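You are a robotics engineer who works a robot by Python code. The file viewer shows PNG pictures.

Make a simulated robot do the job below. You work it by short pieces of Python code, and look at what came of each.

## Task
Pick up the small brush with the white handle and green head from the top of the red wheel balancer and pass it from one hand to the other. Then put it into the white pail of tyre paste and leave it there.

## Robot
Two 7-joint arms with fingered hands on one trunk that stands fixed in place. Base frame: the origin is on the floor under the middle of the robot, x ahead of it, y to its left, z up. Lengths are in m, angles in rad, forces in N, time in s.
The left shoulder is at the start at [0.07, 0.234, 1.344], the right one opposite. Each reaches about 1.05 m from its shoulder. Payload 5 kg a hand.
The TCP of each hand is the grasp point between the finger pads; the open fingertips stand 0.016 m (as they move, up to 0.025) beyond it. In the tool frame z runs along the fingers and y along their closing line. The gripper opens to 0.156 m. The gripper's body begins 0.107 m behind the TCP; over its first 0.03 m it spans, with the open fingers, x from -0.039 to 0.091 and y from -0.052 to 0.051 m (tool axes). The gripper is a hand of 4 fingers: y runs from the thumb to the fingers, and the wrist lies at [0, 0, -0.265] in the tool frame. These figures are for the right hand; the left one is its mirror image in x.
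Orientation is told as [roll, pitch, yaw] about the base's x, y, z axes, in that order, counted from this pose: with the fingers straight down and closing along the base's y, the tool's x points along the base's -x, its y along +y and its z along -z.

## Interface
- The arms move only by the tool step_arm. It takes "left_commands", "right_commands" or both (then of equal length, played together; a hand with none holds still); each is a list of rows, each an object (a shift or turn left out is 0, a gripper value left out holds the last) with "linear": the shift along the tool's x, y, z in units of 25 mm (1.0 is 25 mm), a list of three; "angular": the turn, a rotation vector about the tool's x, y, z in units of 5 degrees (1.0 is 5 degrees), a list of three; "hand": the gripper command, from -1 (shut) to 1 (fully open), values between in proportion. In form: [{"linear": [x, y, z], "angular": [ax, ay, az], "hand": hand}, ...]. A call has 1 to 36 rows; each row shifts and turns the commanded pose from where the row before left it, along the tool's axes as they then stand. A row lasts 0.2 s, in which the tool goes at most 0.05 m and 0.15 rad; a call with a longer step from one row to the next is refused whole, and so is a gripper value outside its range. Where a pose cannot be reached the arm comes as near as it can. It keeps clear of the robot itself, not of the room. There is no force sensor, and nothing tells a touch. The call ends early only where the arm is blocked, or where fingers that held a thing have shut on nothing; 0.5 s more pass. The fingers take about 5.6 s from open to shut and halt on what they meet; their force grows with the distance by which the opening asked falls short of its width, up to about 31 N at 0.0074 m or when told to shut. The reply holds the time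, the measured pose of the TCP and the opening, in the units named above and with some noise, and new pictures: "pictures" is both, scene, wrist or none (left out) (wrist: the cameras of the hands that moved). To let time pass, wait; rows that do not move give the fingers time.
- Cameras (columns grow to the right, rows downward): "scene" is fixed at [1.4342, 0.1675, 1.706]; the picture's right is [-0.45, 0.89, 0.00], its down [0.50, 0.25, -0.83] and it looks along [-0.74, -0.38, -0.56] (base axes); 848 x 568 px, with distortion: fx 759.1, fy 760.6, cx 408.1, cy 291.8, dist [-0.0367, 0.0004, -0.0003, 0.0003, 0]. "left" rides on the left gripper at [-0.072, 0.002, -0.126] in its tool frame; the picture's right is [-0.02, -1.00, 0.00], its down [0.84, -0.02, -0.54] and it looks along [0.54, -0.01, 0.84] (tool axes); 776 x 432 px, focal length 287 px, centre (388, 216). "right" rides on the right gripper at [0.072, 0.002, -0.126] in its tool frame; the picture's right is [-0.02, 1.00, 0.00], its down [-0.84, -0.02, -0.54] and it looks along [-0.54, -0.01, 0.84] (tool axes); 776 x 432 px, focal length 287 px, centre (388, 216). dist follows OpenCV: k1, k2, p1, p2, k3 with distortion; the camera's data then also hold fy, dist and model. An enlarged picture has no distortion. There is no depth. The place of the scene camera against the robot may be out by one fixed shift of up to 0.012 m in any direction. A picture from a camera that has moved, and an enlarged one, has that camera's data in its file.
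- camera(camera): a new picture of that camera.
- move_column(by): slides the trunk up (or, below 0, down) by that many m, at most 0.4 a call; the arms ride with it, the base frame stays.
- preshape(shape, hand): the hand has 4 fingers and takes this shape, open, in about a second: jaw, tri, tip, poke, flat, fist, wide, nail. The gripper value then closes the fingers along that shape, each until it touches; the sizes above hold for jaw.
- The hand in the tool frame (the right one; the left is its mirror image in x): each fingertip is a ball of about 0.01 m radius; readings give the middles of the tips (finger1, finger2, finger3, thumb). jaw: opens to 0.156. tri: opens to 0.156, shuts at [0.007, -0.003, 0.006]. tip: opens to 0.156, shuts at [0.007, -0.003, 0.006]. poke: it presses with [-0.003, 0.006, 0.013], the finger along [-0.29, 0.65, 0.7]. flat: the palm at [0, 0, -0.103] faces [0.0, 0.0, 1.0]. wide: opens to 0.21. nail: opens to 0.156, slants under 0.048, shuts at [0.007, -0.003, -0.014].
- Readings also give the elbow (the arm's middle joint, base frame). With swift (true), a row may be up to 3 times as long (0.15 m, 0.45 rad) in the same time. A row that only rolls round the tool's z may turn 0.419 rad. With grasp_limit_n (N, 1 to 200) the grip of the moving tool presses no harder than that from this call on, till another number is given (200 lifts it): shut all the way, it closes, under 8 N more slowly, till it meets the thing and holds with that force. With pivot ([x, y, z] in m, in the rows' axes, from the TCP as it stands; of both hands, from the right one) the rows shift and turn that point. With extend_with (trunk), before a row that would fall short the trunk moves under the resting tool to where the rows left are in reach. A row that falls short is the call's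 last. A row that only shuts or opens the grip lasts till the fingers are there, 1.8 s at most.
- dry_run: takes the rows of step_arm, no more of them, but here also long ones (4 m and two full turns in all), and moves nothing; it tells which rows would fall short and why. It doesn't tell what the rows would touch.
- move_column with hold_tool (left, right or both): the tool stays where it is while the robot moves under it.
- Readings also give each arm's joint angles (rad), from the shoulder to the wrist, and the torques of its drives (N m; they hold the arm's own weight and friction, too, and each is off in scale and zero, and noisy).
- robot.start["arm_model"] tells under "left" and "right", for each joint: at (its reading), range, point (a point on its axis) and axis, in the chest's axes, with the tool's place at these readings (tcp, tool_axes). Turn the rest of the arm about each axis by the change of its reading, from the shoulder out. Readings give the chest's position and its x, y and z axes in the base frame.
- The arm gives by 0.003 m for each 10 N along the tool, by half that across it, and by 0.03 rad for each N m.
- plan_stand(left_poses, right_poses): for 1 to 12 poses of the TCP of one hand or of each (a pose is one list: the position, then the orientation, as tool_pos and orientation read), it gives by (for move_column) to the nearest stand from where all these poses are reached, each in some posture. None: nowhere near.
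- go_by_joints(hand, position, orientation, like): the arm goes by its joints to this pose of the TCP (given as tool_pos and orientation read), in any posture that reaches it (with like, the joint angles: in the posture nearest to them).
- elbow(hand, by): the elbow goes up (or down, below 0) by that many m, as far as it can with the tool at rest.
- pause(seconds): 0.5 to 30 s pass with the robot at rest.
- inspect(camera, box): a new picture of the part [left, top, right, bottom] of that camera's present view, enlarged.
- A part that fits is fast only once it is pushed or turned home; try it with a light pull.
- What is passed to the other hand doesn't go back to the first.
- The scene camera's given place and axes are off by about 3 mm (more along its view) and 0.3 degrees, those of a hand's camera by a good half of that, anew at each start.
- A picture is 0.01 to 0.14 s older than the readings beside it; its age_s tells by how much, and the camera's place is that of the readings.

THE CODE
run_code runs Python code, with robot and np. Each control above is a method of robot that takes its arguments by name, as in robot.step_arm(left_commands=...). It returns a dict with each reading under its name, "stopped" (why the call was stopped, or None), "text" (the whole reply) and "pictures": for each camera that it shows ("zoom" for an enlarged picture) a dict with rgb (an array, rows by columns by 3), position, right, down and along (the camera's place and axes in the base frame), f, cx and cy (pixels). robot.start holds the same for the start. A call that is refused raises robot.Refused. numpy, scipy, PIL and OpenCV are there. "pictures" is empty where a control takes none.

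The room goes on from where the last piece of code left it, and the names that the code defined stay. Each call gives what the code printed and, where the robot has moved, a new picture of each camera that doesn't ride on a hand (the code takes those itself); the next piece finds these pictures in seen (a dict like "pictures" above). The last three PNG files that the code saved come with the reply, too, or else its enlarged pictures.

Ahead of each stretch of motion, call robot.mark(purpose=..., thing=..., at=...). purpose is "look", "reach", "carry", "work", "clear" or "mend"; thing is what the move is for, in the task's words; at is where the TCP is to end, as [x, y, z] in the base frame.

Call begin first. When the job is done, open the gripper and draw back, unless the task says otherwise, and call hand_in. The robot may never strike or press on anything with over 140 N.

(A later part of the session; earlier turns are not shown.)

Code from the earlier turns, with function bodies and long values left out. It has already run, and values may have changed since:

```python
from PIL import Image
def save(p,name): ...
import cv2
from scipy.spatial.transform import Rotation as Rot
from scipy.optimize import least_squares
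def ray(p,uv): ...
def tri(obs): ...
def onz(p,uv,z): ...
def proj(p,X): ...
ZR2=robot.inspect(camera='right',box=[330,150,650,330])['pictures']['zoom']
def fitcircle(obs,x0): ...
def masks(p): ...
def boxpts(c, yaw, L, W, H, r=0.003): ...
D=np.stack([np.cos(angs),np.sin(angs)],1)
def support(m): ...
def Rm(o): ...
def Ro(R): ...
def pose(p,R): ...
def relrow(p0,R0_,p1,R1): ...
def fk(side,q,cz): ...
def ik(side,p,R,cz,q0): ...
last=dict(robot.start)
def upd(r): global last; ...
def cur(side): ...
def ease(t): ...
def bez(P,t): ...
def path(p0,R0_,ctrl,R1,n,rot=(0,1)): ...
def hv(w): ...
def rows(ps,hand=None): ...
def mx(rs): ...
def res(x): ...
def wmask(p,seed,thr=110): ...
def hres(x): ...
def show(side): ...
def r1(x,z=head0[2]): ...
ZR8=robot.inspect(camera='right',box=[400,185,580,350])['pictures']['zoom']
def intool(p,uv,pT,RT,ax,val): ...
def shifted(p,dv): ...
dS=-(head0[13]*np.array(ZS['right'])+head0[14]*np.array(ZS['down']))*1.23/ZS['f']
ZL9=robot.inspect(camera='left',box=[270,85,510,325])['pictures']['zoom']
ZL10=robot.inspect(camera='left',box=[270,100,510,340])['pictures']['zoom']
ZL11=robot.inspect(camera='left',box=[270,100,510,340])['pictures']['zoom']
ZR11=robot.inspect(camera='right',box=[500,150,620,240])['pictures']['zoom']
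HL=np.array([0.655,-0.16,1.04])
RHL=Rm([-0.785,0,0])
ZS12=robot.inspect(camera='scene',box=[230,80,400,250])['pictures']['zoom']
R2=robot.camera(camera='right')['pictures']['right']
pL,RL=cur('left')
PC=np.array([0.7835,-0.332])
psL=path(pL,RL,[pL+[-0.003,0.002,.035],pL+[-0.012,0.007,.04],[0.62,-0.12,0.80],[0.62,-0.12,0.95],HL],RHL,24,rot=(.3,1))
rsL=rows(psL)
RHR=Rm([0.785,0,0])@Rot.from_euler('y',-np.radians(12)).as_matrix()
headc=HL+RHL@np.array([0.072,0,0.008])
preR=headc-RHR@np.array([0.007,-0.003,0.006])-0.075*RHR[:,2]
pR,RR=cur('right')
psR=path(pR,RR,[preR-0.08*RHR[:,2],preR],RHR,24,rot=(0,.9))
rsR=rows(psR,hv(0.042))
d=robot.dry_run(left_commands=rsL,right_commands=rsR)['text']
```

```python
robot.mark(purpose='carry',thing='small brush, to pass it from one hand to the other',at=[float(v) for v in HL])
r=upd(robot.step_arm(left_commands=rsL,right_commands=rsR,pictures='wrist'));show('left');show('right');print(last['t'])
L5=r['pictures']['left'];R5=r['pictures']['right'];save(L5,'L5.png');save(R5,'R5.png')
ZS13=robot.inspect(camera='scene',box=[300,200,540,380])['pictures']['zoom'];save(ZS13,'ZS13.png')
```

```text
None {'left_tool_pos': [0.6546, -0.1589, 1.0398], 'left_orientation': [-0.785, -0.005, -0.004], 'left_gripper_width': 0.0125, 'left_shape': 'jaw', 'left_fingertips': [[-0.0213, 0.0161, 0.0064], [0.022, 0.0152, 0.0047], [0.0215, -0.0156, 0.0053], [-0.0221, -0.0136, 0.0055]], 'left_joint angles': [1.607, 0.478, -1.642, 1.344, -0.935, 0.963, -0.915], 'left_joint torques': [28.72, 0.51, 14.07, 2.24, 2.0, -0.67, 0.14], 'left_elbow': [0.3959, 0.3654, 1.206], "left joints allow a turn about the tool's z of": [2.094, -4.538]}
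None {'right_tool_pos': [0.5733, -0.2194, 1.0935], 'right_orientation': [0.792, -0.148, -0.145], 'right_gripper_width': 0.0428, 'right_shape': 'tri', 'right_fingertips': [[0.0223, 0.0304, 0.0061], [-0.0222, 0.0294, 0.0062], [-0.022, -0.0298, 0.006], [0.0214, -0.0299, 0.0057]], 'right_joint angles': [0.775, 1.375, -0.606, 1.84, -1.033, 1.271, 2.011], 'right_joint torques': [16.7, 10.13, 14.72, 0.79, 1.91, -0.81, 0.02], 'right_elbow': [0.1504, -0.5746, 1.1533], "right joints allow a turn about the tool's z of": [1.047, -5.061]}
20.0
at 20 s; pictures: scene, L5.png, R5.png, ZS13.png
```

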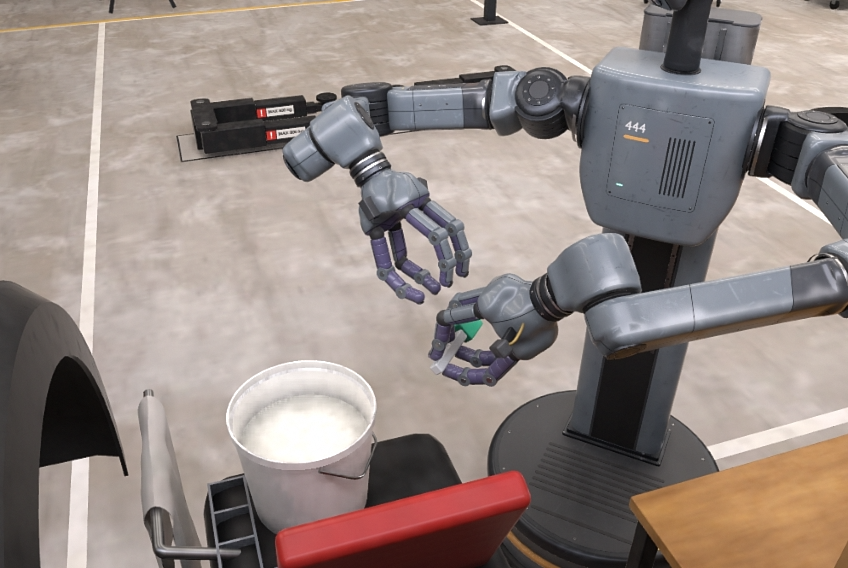

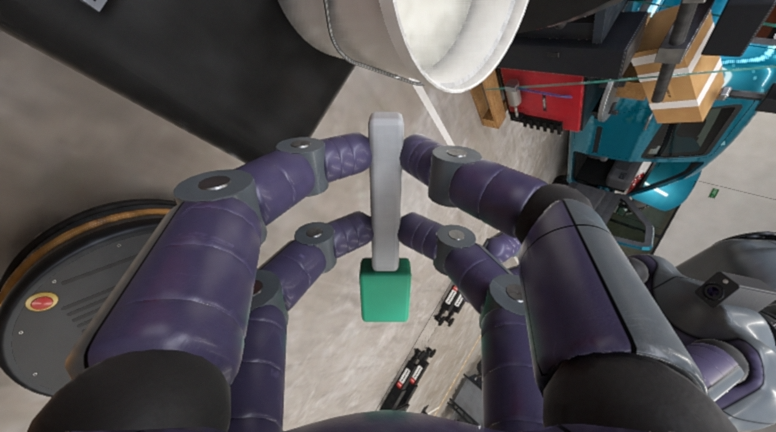

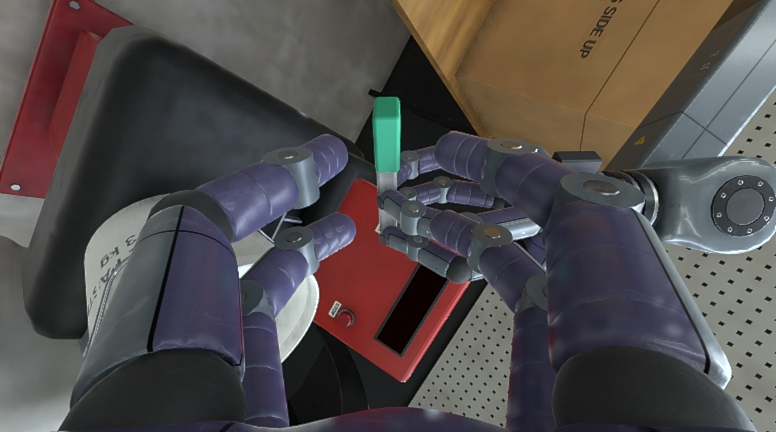

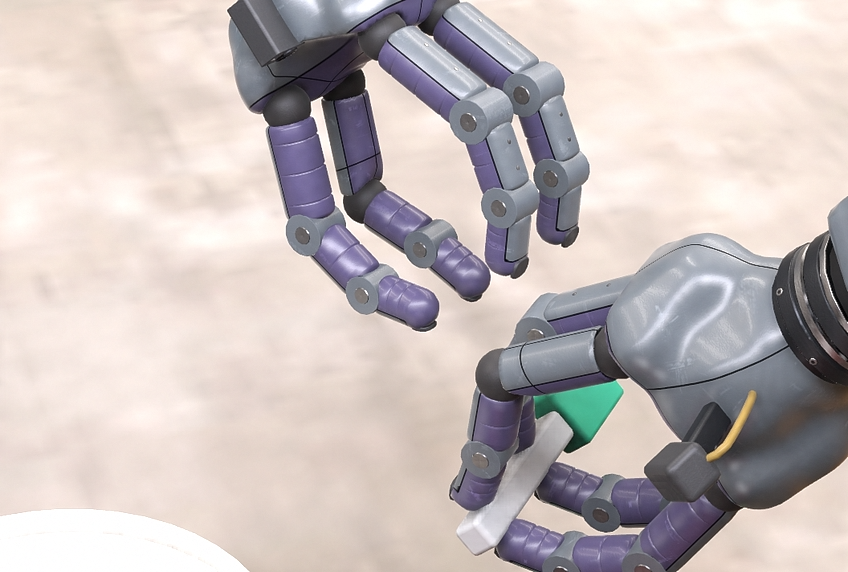

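```python
ZL14=robot.inspect(camera='left',box=[270,100,510,340])['pictures']['zoom'];save(ZL14,'ZL14.png')
ZR14=robot.inspect(camera='right',box=[300,85,480,265])['pictures']['zoom'];save(ZR14,'ZR14.png')
pL,RL=cur('left');pR,RR=cur('right')
cams=[ZL14,ZR14];sup=[support(masks(p)) for p in cams]
HB=boxpts(np.zeros(3),0,.045,.032,.018)
def hr(x):
    P=(Rot.from_rotvec(x[3:6]).apply(HB)+x[:3])@RL.T+pL;r=[]
    for p,s_ in zip(cams,sup): r+=list(((proj(p,P)@D.T).max(0)-s_)*200/p['f'])
    return r
f=least_squares(hr,[.072,0,.008,0,0,0],x_scale=[.001]*3+[.01]*3);print(f.x,np.std(f.fun))
headc=pL+RL@f.x[:3];RB=RL@Rot.from_rotvec(f.x[3:6]).as_matrix()
print(headc,RR.T@(headc-pR),RR.T@RB)
print(proj(ZR14,np.array(last['right_fingertips'])@RR.T+pR));print(proj(ZR14,np.array(last['left_fingertips'])@RL.T+pL))
```

```text
[ 0.0717  0.0001  0.0054 -0.11   -0.0906 -0.001 ] 0.9171645663834559
[ 0.5829 -0.1624  1.0356] [ 0.0072 -0.0003  0.0815] [[ 0.977   0.2034 -0.064 ]
 [-0.0886  0.1143 -0.9895]
 [-0.194   0.9724  0.1297]]
[[533.5031 159.0139]
 [511.1994 341.7888]
 [258.5422 346.6357]
 [231.0595 171.176 ]]
[[384.71   305.3829]
 [386.8586 222.2913]
 [385.4453 278.8137]
 [387.2092 360.369 ]]
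at 20 s; pictures: ZL14.png, ZR14.png
```

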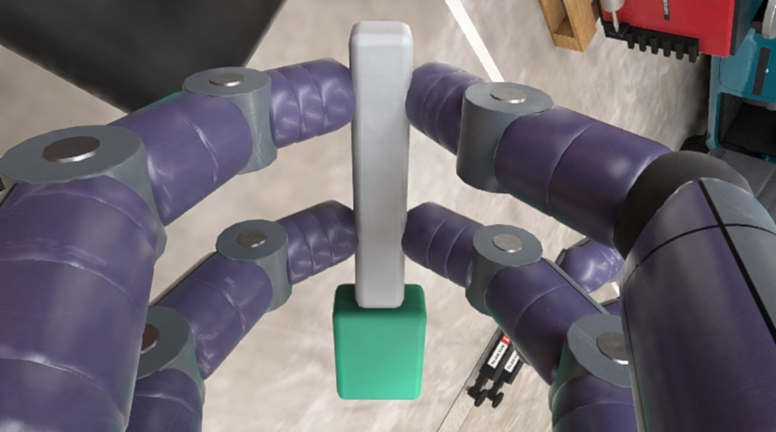

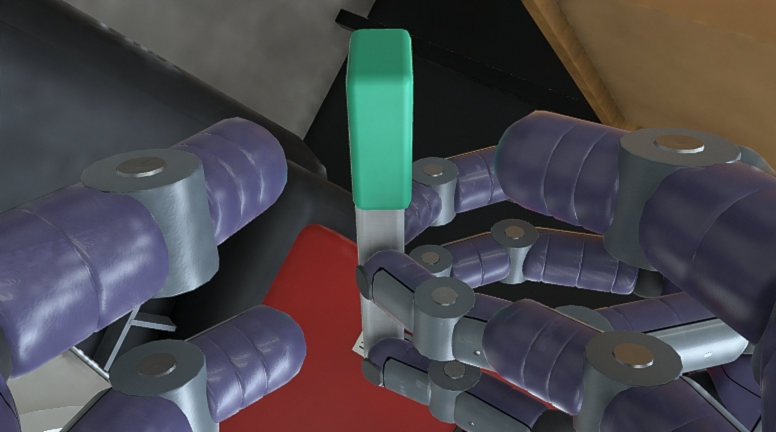

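```python
ZR14c=shifted(ZR14,-np.array(ZR14['right'])*0.0018);ZL14c=shifted(ZL14,np.array(ZL14['right'])*0.0005)
def hr(x):
    P=(Rot.from_rotvec(x[3:6]).apply(HB)+x[:3])@RL.T+pL;r=[]
    for i,(p,s_) in enumerate(zip([ZL14c,ZR14c],sup)):
        r+=list((((proj(p,P)+x[6+2*i:8+2*i])@D.T).max(0)-s_)*200/p['f'])
    return r+list(x[6:]*0.1)+list(x[3:6]*10)
f=least_squares(hr,[.072,0,.008,0,0,0,0,0,0,0],x_scale=[.001]*3+[.01]*3+[1]*4);print(f.x,np.std(f.fun))
headc=pL+RL@f.x[:3];print(headc,RR.T@(headc-pR))
def fingers(w):
    t=w/2+0.009;P=[]
    for sx in(-1,1):
        for sy in(-1,1):
            K=np.array([[sx*.022,sy*t,.006],[sx*.022,sy*(t+.016),-.019],[sx*.022,sy*(.045+.4*t),-.055],[sx*.022,sy*.035,-.103]])
            for a,b in zip(K[:-1],K[1:]): P+=[a+(b-a)*k for k in np.linspace(0,1,8)]
    return np.array(P)
FL=fingers(.0125)@RL.T+pL
for tilt in (12,16,20):
  for ds in (0,.002,.004):
    Rt=Rm([0.785,0,0])@Rot.from_euler('y',-np.radians(tilt)).as_matrix()
    g=headc-RL[:,0]*ds-Rt@np.array([0,0,.006])
    out=[]
    for w in (.04,.03,.016):
        out.append(min(np.linalg.norm((fingers(w)@Rt.T+g-b*Rt[:,2])[:,None]-FL[None],axis=2).min() for b in (0,.01,.02,.03,.05)).round(4))
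    print(tilt,ds,out,(np.array([[.022,0,.006],[-.022,0,.006]])@Rt.T+g-headc)@RL[:,:2])
```

```text
[ 0.0759  0.0027  0.0112 -0.0764 -0.0392  0.0118  8.2899  3.8191 13.4738
 17.6184] 0.7848169738074773
[ 0.5787 -0.1646  1.0296] [ 0.012  -0.0061  0.0833]
12 0 [np.float64(0.0373), np.float64(0.0368), np.float64(0.0357)] [[ 0.0215  0.0044]
 [-0.0215 -0.0044]]
12 0.002 [np.float64(0.0353), np.float64(0.0348), np.float64(0.0338)] [[ 0.0195  0.0044]
 [-0.0235 -0.0044]]
12 0.004 [np.float64(0.0334), np.float64(0.0329), np.float64(0.0319)] [[ 0.0175  0.0044]
 [-0.0255 -0.0044]]
16 0 [np.float64(0.0385), np.float64(0.0375), np.float64(0.0364)] [[ 0.0212  0.0059]
 [-0.0212 -0.0059]]
16 0.002 [np.float64(0.0366), np.float64(0.0356), np.float64(0.0345)] [[ 0.0192  0.0059]
 [-0.0232 -0.0059]]
16 0.004 [np.float64(0.0348), np.float64(0.0338), np.float64(0.0325)] [[ 0.0172  0.0059]
 [-0.0252 -0.0059]]
20 0 [np.float64(0.0391), np.float64(0.0383), np.float64(0.0366)] [[ 0.0207  0.0074]
 [-0.0207 -0.0074]]
20 0.002 [np.float64(0.0373), np.float64(0.0364), np.float64(0.0348)] [[ 0.0187  0.0074]
 [-0.0227 -0.0074]]
20 0.004 [np.float64(0.0354), np.float64(0.0345), np.float64(0.033)] [[ 0.0167  0.0074]
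 [-0.0247 -0.0074]]
at 20 s; pictures: none, as the robot has not moved
```

```python
def overlay(p,sets,mask=None):
    im=np.ascontiguousarray(p['rgb']).astype(np.uint8).copy()
    if mask is not None:
        cs,_=cv2.findContours(mask.astype(np.uint8),cv2.RETR_EXTERNAL,cv2.CHAIN_APPROX_NONE);cv2.drawContours(im,cs,-1,(255,255,0),1)
    for P in sets:
        cv2.polylines(im,[cv2.convexHull(np.round(proj(p,P)).astype(np.int32))],True,(255,0,0),1)
    return im
def hr(x):
    P=(Rot.from_rotvec(x[3:6]).apply(boxpts(np.zeros(3),0,*x[6:9],r=.0025))+x[:3])@RL.T+pL;r=[]
    for i,(p,s_) in enumerate(zip([ZL14c,ZR14c],sup)):
        r+=list((((proj(p,P))@D.T).max(0)-s_)*200/p['f'])
    return r+list(x[3:6]*30)
f=least_squares(hr,[.072,0,.008,0,0,0,.045,.032,.018],x_scale=[.001]*3+[.01]*3+[.001]*3);print(f.x,np.std(f.fun))
P=(HB+[.072,0,.008])@RL.T+pL
Image.fromarray(np.vstack([overlay(p,[P],masks(p)) for p in (ZL14c,ZR14c)])).save('ov.png')
```

```text
[ 0.0725 -0.0006  0.0069 -0.0714 -0.0426  0.0032  0.044   0.0309  0.0169] 0.9767858922506716
at 20 s; pictures: ov.png
```

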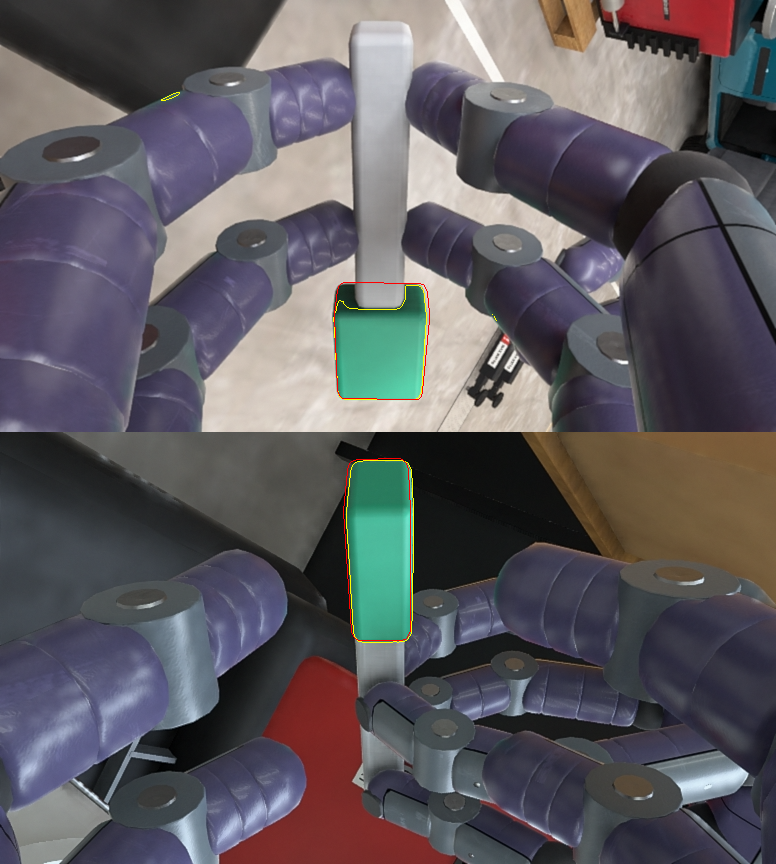

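```python
headc=pL+RL@np.array([.072,0,.0077])
Rt=Rm([0.785,0,0])@Rot.from_euler('y',-np.radians(13)).as_matrix()
gR=headc-RL[:,0]*0.003-Rt@np.array([0,0,.006])
rs=rows(path(pR,RR,[gR-0.035*Rt[:,2],gR],Rt,9),hv(0.034))
d=robot.dry_run(right_commands=rs)['text'];print(d)
if 'every row is in reach' in d:
    robot.mark(purpose='reach',thing='green head of the small brush, to pass it to the other hand',at=[float(v) for v in gR])
    r=upd(robot.step_arm(right_commands=rs));show('left');show('right');print(gR)
    ZL15=robot.inspect(camera='left',box=[270,130,510,370])['pictures']['zoom'];save(ZL15,'ZL15.png')
    ZR15=robot.inspect(camera='right',box=[280,100,500,320])['pictures']['zoom'];save(ZR15,'ZR15.png')
    ZS15=robot.inspect(camera='scene',box=[380,270,550,390])['pictures']['zoom'];save(ZS15,'ZS15.png')
```

```text
every row is in reach
right fingertips at the last pose, as now bent (base frame): [[0.563, -0.139, 1.051], [0.606, -0.146, 1.058], [0.606, -0.189, 1.016], [0.563, -0.182, 1.009]]
None {'left_tool_pos': [0.6542, -0.1592, 1.0394], 'left_orientation': [-0.785, -0.005, -0.002], 'left_gripper_width': 0.0125, 'left_shape': 'jaw', 'left_fingertips': [[-0.0213, 0.0161, 0.0064], [0.022, 0.0152, 0.0047], [0.0215, -0.0156, 0.0053], [-0.0221, -0.0136, 0.0055]], 'left_joint angles': [1.607, 0.478, -1.642, 1.346, -0.937, 0.962, -0.911], 'left_joint torques': [28.93, 0.47, 13.96, 2.15, 1.99, -0.54, 0.13], 'left_elbow': [0.3959, 0.3654, 1.206], "left joints allow a turn about the tool's z of": [2.094, -4.538]}
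None {'right_tool_pos': [0.5846, -0.1674, 1.0372], 'right_orientation': [0.8, -0.161, -0.165], 'right_gripper_width': 0.0334, 'right_shape': 'tri', 'right_fingertips': [[0.0223, 0.0262, 0.0067], [-0.0222, 0.0262, 0.0065], [-0.0219, -0.0258, 0.0069], [0.0221, -0.0259, 0.0064]], 'right_joint angles': [0.742, 1.283, -0.672, 1.881, -1.157, 1.141, 2.063], 'right_joint torques': [17.8, 9.86, 14.57, 1.76, 1.81, -0.85, 0.17], 'right_elbow': [0.1702, -0.5667, 1.124], "right joints allow a turn about the tool's z of": [0.873, -5.061]}
[ 0.5843 -0.1682  1.0381]
at 22 s; pictures: scene, ZL15.png, ZR15.png, ZS15.png
```

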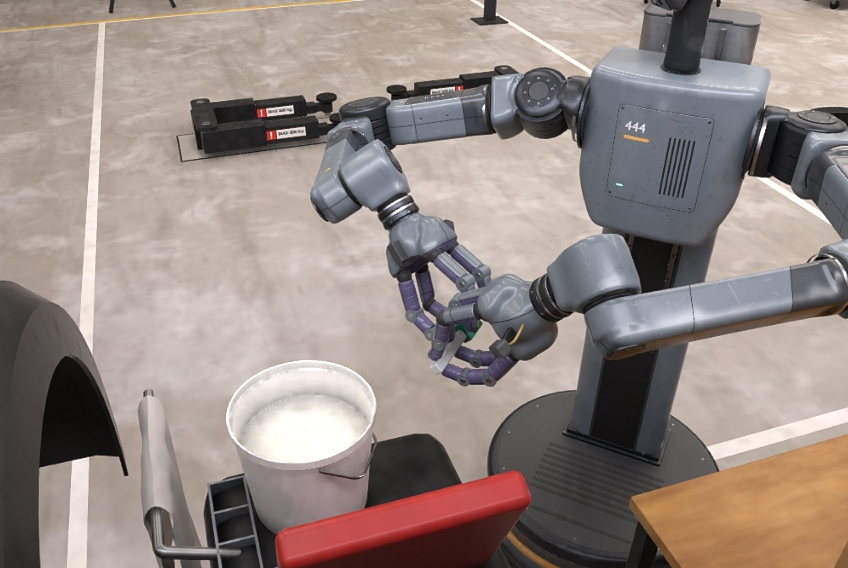

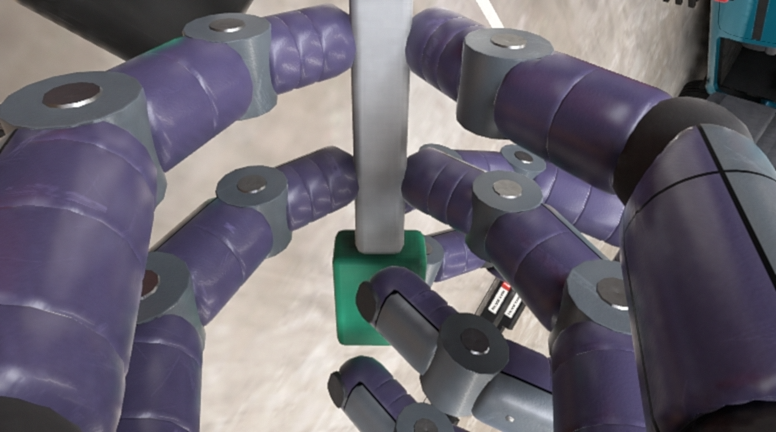

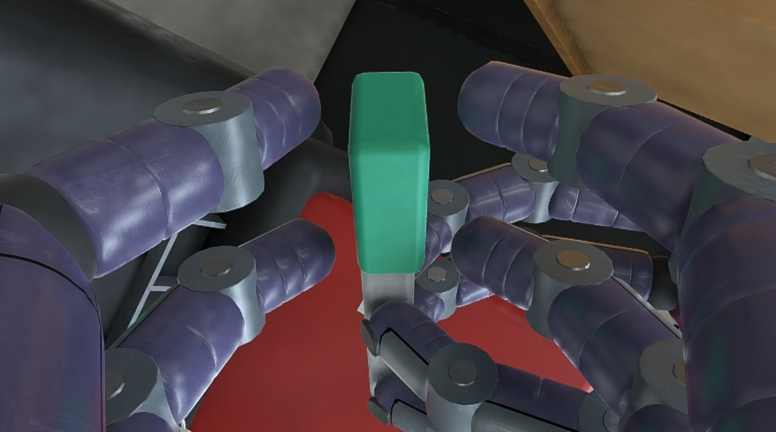

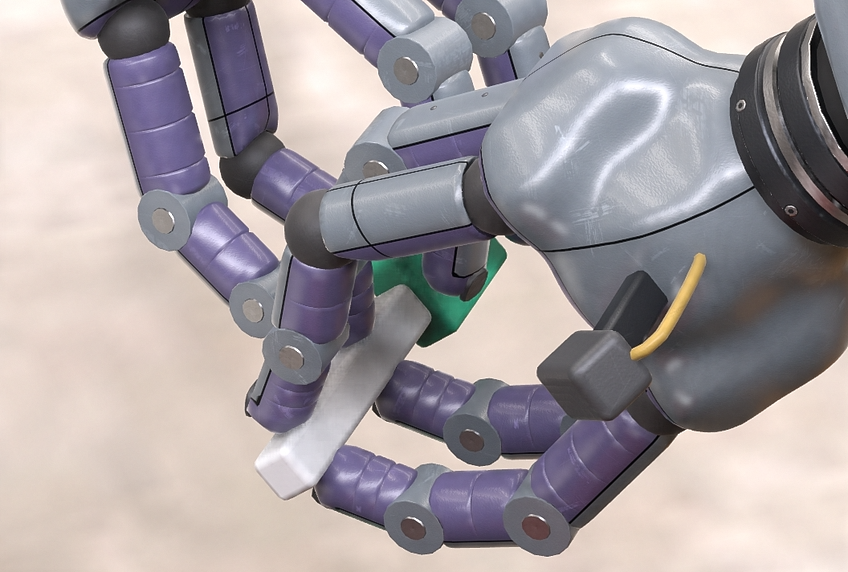

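```python
r=upd(robot.step_arm(right_commands=[{'hand':-1}],grasp_limit_n=18));show('left');show('right')
ZL16=robot.inspect(camera='left',box=[270,130,510,370])['pictures']['zoom'];save(ZL16,'ZL16.png')
ZR16=robot.inspect(camera='right',box=[280,100,500,320])['pictures']['zoom'];save(ZR16,'ZR16.png')
```

```text
None {'left_tool_pos': [0.6548, -0.1594, 1.0393], 'left_orientation': [-0.788, -0.004, -0.002], 'left_gripper_width': 0.0125, 'left_shape': 'jaw', 'left_fingertips': [[-0.0213, 0.0161, 0.0064], [0.022, 0.0152, 0.0047], [0.0218, -0.0136, 0.0063], [-0.0221, -0.0136, 0.0055]], 'left_joint angles': [1.607, 0.478, -1.642, 1.347, -0.935, 0.963, -0.913], 'left_joint torques': [28.6, 2.03, 13.36, 1.28, 1.44, -0.96, 0.22], 'left_elbow': [0.3959, 0.3654, 1.206], "left joints allow a turn about the tool's z of": [2.094, -4.538]}
None {'right_tool_pos': [0.5841, -0.1672, 1.037], 'right_orientation': [0.8, -0.16, -0.167], 'right_gripper_width': 0.0136, 'right_shape': 'tri', 'right_fingertips': [[0.0217, 0.0166, 0.0059], [-0.0218, 0.0153, 0.0051], [-0.0222, -0.0155, 0.0064], [0.0221, -0.015, 0.0057]], 'right_joint angles': [0.74, 1.285, -0.674, 1.883, -1.157, 1.14, 2.068], 'right_joint torques': [17.47, 8.34, 15.32, 3.33, 2.62, -0.67, -0.02], 'right_elbow': [0.1683, -0.5658, 1.1269], "right joints allow a turn about the tool's z of": [0.873, -5.061]}
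at 24 s; pictures: scene, ZL16.png, ZR16.png
```

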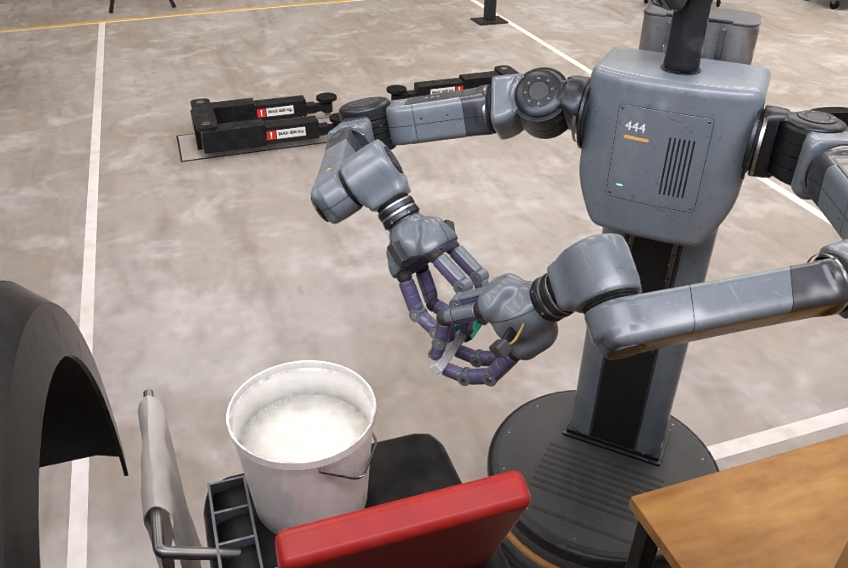

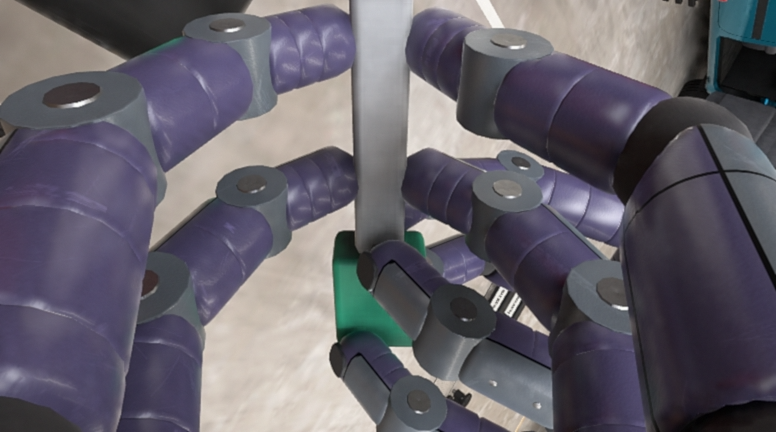

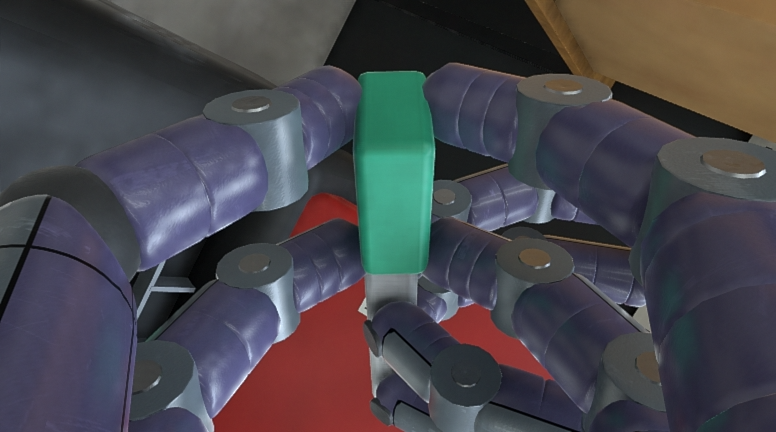

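```python
pL,RL=cur('left');pR,RR=cur('right')
Hb=RR.T@(pL+RL@np.array([.072,0,.0077])-pR);RBb=RR.T@RL;print(Hb,RBb)
backL=pL-0.13*RL[:,2]
robot.mark(purpose='clear',thing='small brush, now passed to the right hand',at=[float(v) for v in backL])
rs=[{'hand':hv(0.04)}]+rows(path(pL,RL,[backL],RL,8))
r=upd(robot.step_arm(left_commands=rs,pictures='wrist'));show('left');show('right')
L6=r['pictures']['left'];save(L6,'L6.png')
ZR17=robot.inspect(camera='right',box=[280,100,500,320])['pictures']['zoom'];save(ZR17,'ZR17.png')
ZS17=robot.inspect(camera='scene',box=[210,270,540,500])['pictures']['zoom'];save(ZS17,'ZS17.png')
```

```text
[ 0.0022 -0.0007  0.0038] [[ 0.9744  0.2245 -0.0053]
 [-0.0045 -0.0041 -1.    ]
 [-0.2246  0.9745 -0.003 ]]
None {'left_tool_pos': [0.6548, -0.0672, 1.1303], 'left_orientation': [-0.788, -0.004, 0.0], 'left_gripper_width': 0.0409, 'left_shape': 'jaw', 'left_fingertips': [[-0.0224, 0.0291, 0.0066], [0.0224, 0.0286, 0.0059], [0.0222, -0.0287, 0.0061], [-0.0221, -0.0288, 0.0067]], 'left_joint angles': [1.705, 0.656, -1.58, 1.403, -0.874, 1.138, -0.932], 'left_joint torques': [28.1, 0.09, 13.69, 0.83, 1.94, -0.46, 0.17], 'left_elbow': [0.3643, 0.4231, 1.2381], "left joints allow a turn about the tool's z of": [2.094, -4.363]}
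None {'right_tool_pos': [0.5837, -0.1679, 1.038], 'right_orientation': [0.8, -0.161, -0.165], 'right_gripper_width': 0.0137, 'right_shape': 'tri', 'right_fingertips': [[0.0217, 0.0166, 0.0059], [-0.0216, 0.0159, 0.0067], [-0.0222, -0.0155, 0.0064], [0.0221, -0.015, 0.0057]], 'right_joint angles': [0.738, 1.286, -0.672, 1.885, -1.157, 1.138, 2.063], 'right_joint torques': [18.54, 9.09, 14.91, 1.35, 1.83, -0.94, 0.14], 'right_elbow': [0.1664, -0.5647, 1.1258], "right joints allow a turn about the tool's z of": [0.873, -5.061]}
at 27 s; pictures: scene, L6.png, ZR17.png, ZS17.png
```

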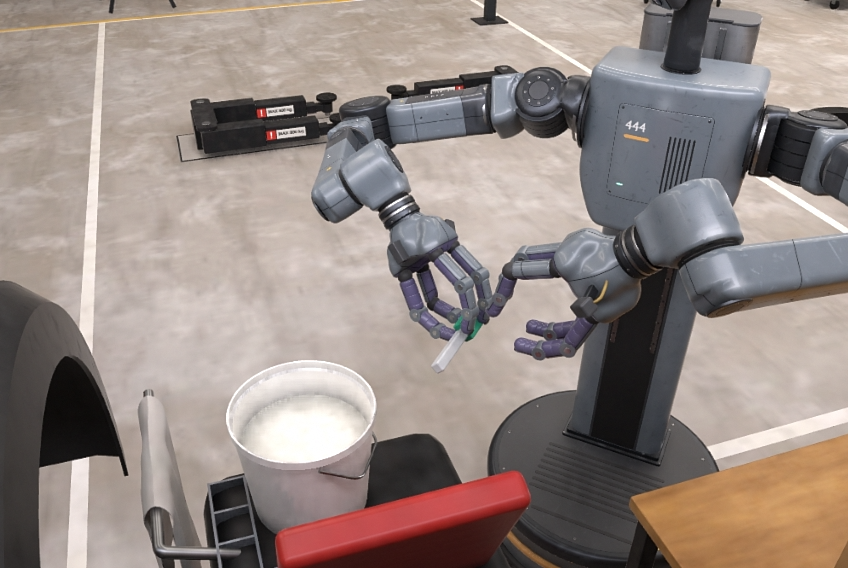

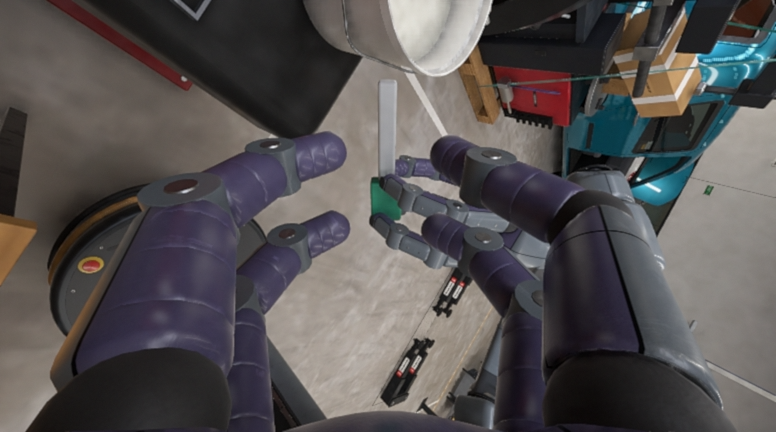

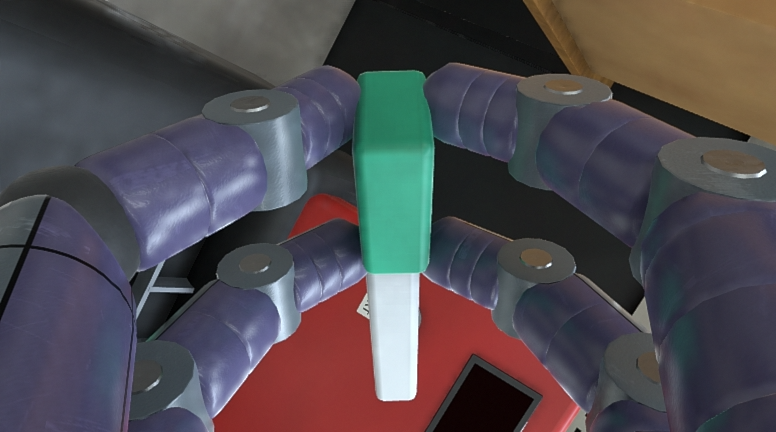

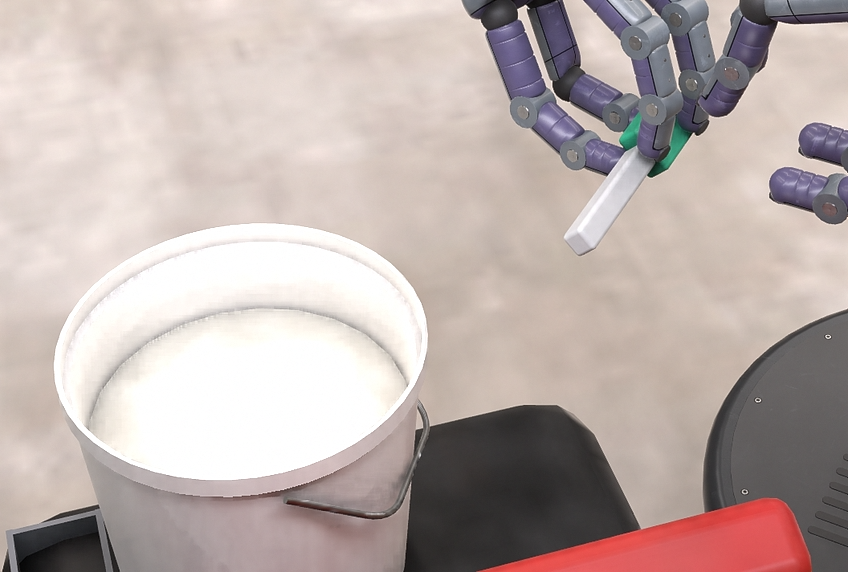

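```python
pR,RR=cur('right')
RP=Rm([0,0,0])@Rot.from_euler('y',-np.radians(8)).as_matrix()
over=np.array([PC[0]-0.025,PC[1],1.005])
ps=path(pR,RR,[[0.66,-0.27,1.055],over+[0,0,.05],over],RP,15,rot=(0,.9));rs=rows(ps);print(mx(rs))
d=robot.dry_run(right_commands=rs+[relrow(over,RP,over-[0,0,.09],RP)])['text'];print(d)
if 'every row is in reach' in d:
    robot.mark(purpose='carry',thing='small brush into the white pail of tyre paste',at=[float(over[0]),float(over[1]),0.925])
    r=upd(robot.step_arm(right_commands=rs,pictures='wrist'));show('right')
    R7=r['pictures']['right'];save(R7,'R7.png')
    L7=robot.camera(camera='left')['pictures']['left'];save(L7,'L7.png')
    ZS18=robot.inspect(camera='scene',box=[200,300,440,490])['pictures']['zoom'];save(ZS18,'ZS18.png')
```

```text
(np.float64(0.030325286360943723), np.float64(0.08767808984502516))
every row is in reach
right fingertips at the last pose, as now bent (base frame): [[0.737, -0.316, 0.905], [0.781, -0.316, 0.911], [0.781, -0.347, 0.911], [0.737, -0.347, 0.905]]
None {'right_tool_pos': [0.7589, -0.3313, 1.0045], 'right_orientation': [0.001, -0.138, -0.002], 'right_gripper_width': 0.0152, 'right_shape': 'tri', 'right_fingertips': [[0.0227, 0.0147, 0.004], [-0.0215, 0.0153, 0.0057], [-0.0222, -0.0155, 0.0064], [0.0224, -0.0163, 0.0048]], 'right_joint angles': [1.358, 0.794, -1.016, 1.122, -1.92, 1.726, 1.805], 'right_joint torques': [27.85, 0.85, 12.96, 3.42, 1.19, -0.3, 0.07], 'right_elbow': [0.3355, -0.464, 1.1572], "right joints allow a turn about the tool's z of": [1.222, -4.712]}
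at 31 s; pictures: scene, R7.png, L7.png, ZS18.png
```

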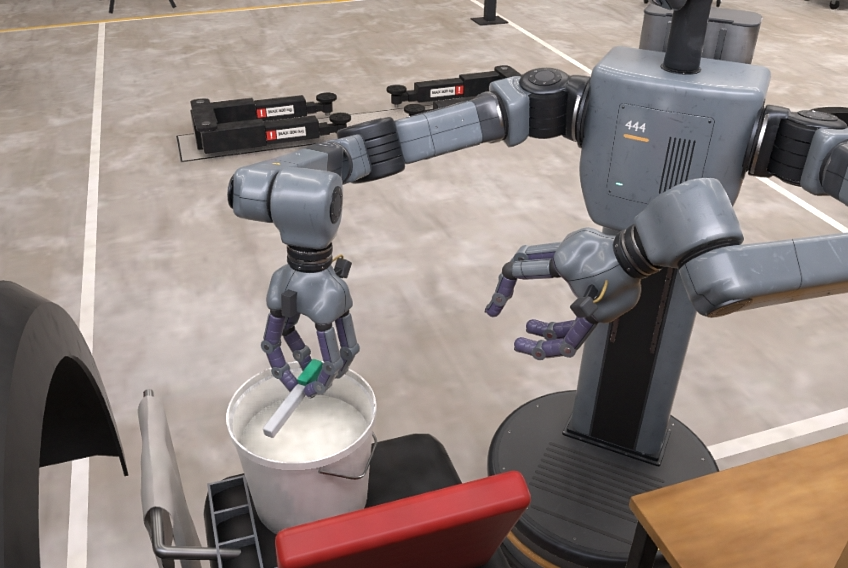

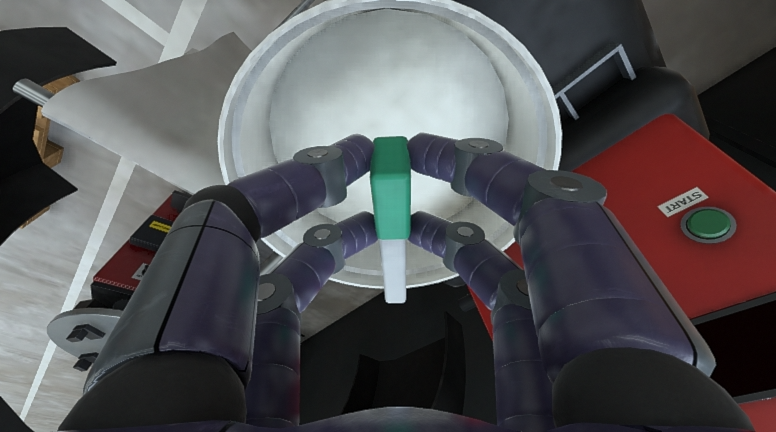

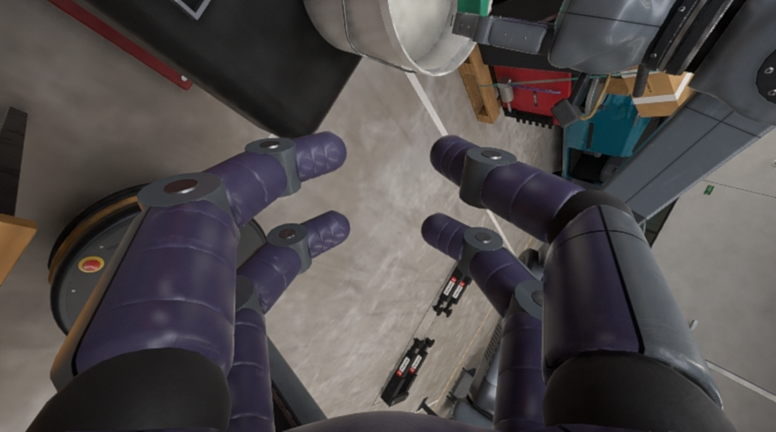

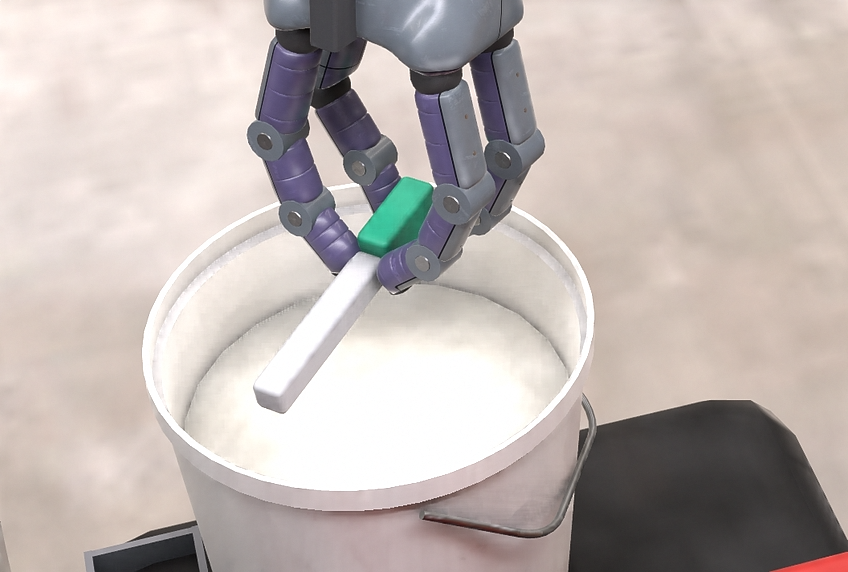

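```python
R7c=shifted(R7,-np.array(R7['right'])*0.0018);Z18=shifted(ZS18,dS);Z17=shifted(ZS17,dS)
ro3=[(R7c,uv) for uv in [(218,135),(562,135),(240,62),(540,66),(290,16),(490,16),(370,289),(420,287)]]+[(Z17,uv) for uv in [(54,370),(428,340),(260,223)]]+[(ZR8,uv) for uv in [(199,318),(222,374),(280,405),(360,416),(440,403),(510,368)]]+[(L7,uv) for uv in [(435,76),(462,64)]]+[(L5,uv) for uv in [(452,92),(500,63),(525,10)]]
rimf=fitcircle(ro3,[0.78,-0.33,0.96,0.107]);print(rimf)
pa=[(R7c,uv) for uv in [(268,110),(510,112),(390,9),(300,46),(480,46),(470,203)]]+[(Z17,uv) for uv in [(275,308),(150,343),(95,405),(380,350)]]+[(ZR8,uv) for uv in [(340,331),(250,309),(440,301),(495,240)]]+[(ZR2,uv) for uv in [(305,281),(240,262),(380,260),(425,215)]]
pf=fitcircle(pa,[0.78,-0.33,0.9,0.095]);print(pf)
pR,RR=cur('right')
print('handle end',*tri([(R7c,(395,302)),(Z18,(267,390))]),pR+RR@(Hb+RBb@np.array([-.1125,-.007,0])))
th=np.linspace(0,2*np.pi,90)
circ=lambda x:np.stack([x[0]+x[3]*np.cos(th),x[1]+x[3]*np.sin(th),x[2]+0*th],1)
Image.fromarray(overlay(R7c,[circ(rimf[0]),circ(pf[0])])).save('o1.png');Image.fromarray(overlay(Z18,[circ(rimf[0]),circ(pf[0])])).save('o2.png')
B=np.vstack([HB,boxpts(np.array([-.0675,0,0]),0,.09,.014,.014)])@RBb.T+Hb
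print('lowest head, handle',(B[:len(HB)]@RR.T)[:,2].min(),(B[len(HB):]@RR.T)[:,2].min(),(fingers(.016)@RR.T)[:,2].min()-.01)
```

```text
(array([ 0.7842, -0.3316,  0.9674,  0.1063]), array([ 0.0001, -0.0008,  0.0012, -0.0007,  0.0008, -0.    ,  0.0013,
        0.0005,  0.0013, -0.0009, -0.0002, -0.001 , -0.0001, -0.0023,
       -0.0012,  0.001 ,  0.0013,  0.0001,  0.0001, -0.0001,  0.0011,
       -0.0014]))
(array([ 0.7836, -0.332 ,  0.9069,  0.0943]), array([ 0.0018,  0.0012, -0.0005,  0.0001,  0.0003,  0.0006,  0.0002,
       -0.0002,  0.0012, -0.0028,  0.0015, -0.0011,  0.0024,  0.0012,
       -0.0023, -0.0005, -0.0028, -0.0004]))
handle end [ 0.8667 -0.33    0.9958] [0.0001, 0.0001] [ 0.8699 -0.3316  0.9975]
lowest head, handle -0.021714097263553698 -0.020697906899325616 -0.018986166926883957
at 31 s; pictures: o1.png, o2.png
```

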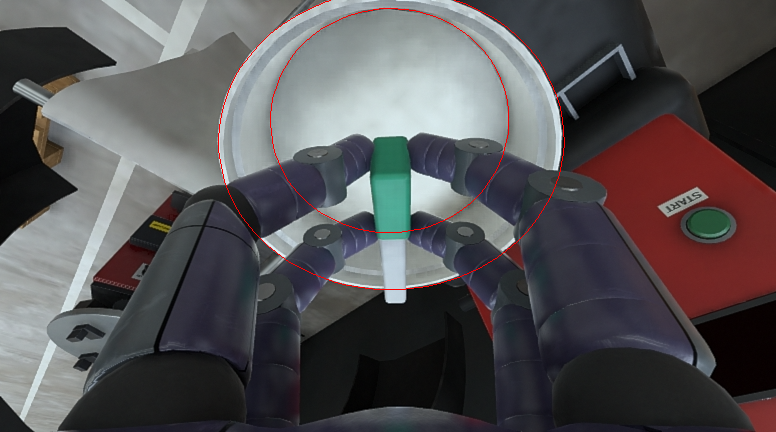

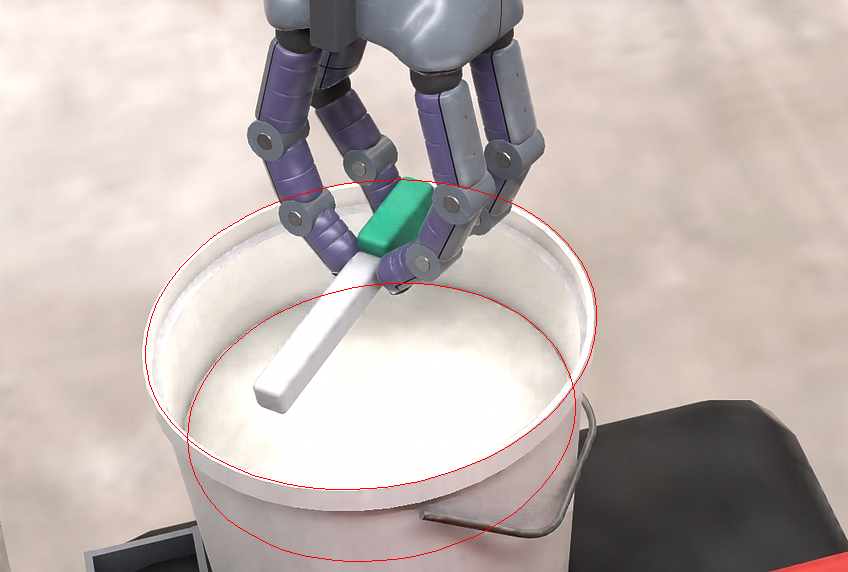

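```python
place=np.array([0.756,-0.3318,0.9285])
robot.mark(purpose='carry',thing='small brush into the white pail of tyre paste',at=[float(v) for v in place])
r=upd(robot.step_arm(right_commands=rows(path(pR,RR,[place],RP,9)),pictures='wrist'));show('right')
R8=r['pictures']['right'];save(R8,'R8.png')
ZS19=robot.inspect(camera='scene',box=[200,320,440,500])['pictures']['zoom'];save(ZS19,'ZS19.png')
```

```text
None {'right_tool_pos': [0.7552, -0.3316, 0.9294], 'right_orientation': [0.003, -0.138, -0.002], 'right_gripper_width': 0.0156, 'right_shape': 'tri', 'right_fingertips': [[0.0227, 0.0147, 0.004], [-0.0227, 0.0163, 0.0053], [-0.0222, -0.0155, 0.0064], [0.0212, -0.0164, 0.0061]], 'right_joint angles': [1.246, 0.82, -1.035, 1.157, -1.925, 1.609, 1.817], 'right_joint torques': [27.51, 2.63, 13.69, 3.44, 1.01, -0.26, 0.08], 'right_elbow': [0.321, -0.4733, 1.1318], "right joints allow a turn about the tool's z of": [1.222, -4.712]}
at 33 s; pictures: scene, R8.png, ZS19.png
```

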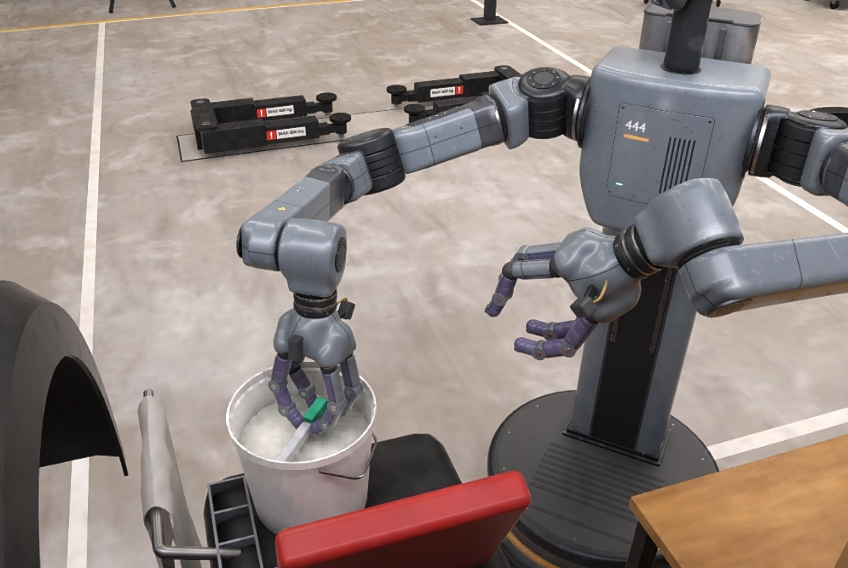

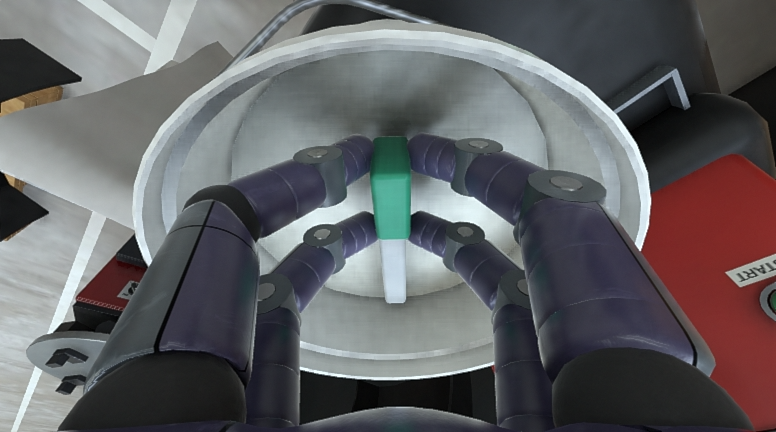

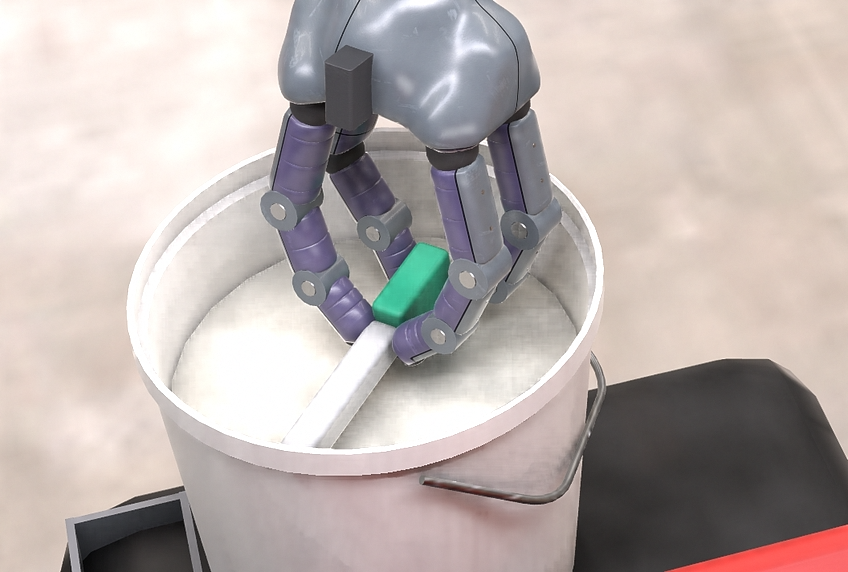

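```python
up=np.array([0.72,-0.335,1.11])
robot.mark(purpose='clear',thing='small brush in the white pail of tyre paste',at=[float(v) for v in up])
r=upd(robot.step_arm(right_commands=[{'hand':hv(0.034)}],pictures='wrist'));show('right')
R9=r['pictures']['right'];save(R9,'R9.png')
ZS20=robot.inspect(camera='scene',box=[200,320,440,500])['pictures']['zoom'];save(ZS20,'ZS20.png')
```

```text
None {'right_tool_pos': [0.7553, -0.3318, 0.9291], 'right_orientation': [0.003, -0.138, -0.002], 'right_gripper_width': 0.0348, 'right_shape': 'tri', 'right_fingertips': [[0.0217, 0.0255, 0.0058], [-0.0219, 0.0261, 0.0061], [-0.0221, -0.0266, 0.0067], [0.0219, -0.0263, 0.0062]], 'right_joint angles': [1.246, 0.819, -1.035, 1.155, -1.925, 1.609, 1.817], 'right_joint torques': [27.95, 1.4, 12.74, 3.46, 1.15, -0.27, 0.05], 'right_elbow': [0.321, -0.4733, 1.1318], "right joints allow a turn about the tool's z of": [1.222, -4.712]}
at 34 s; pictures: scene, R9.png, ZS20.png
```

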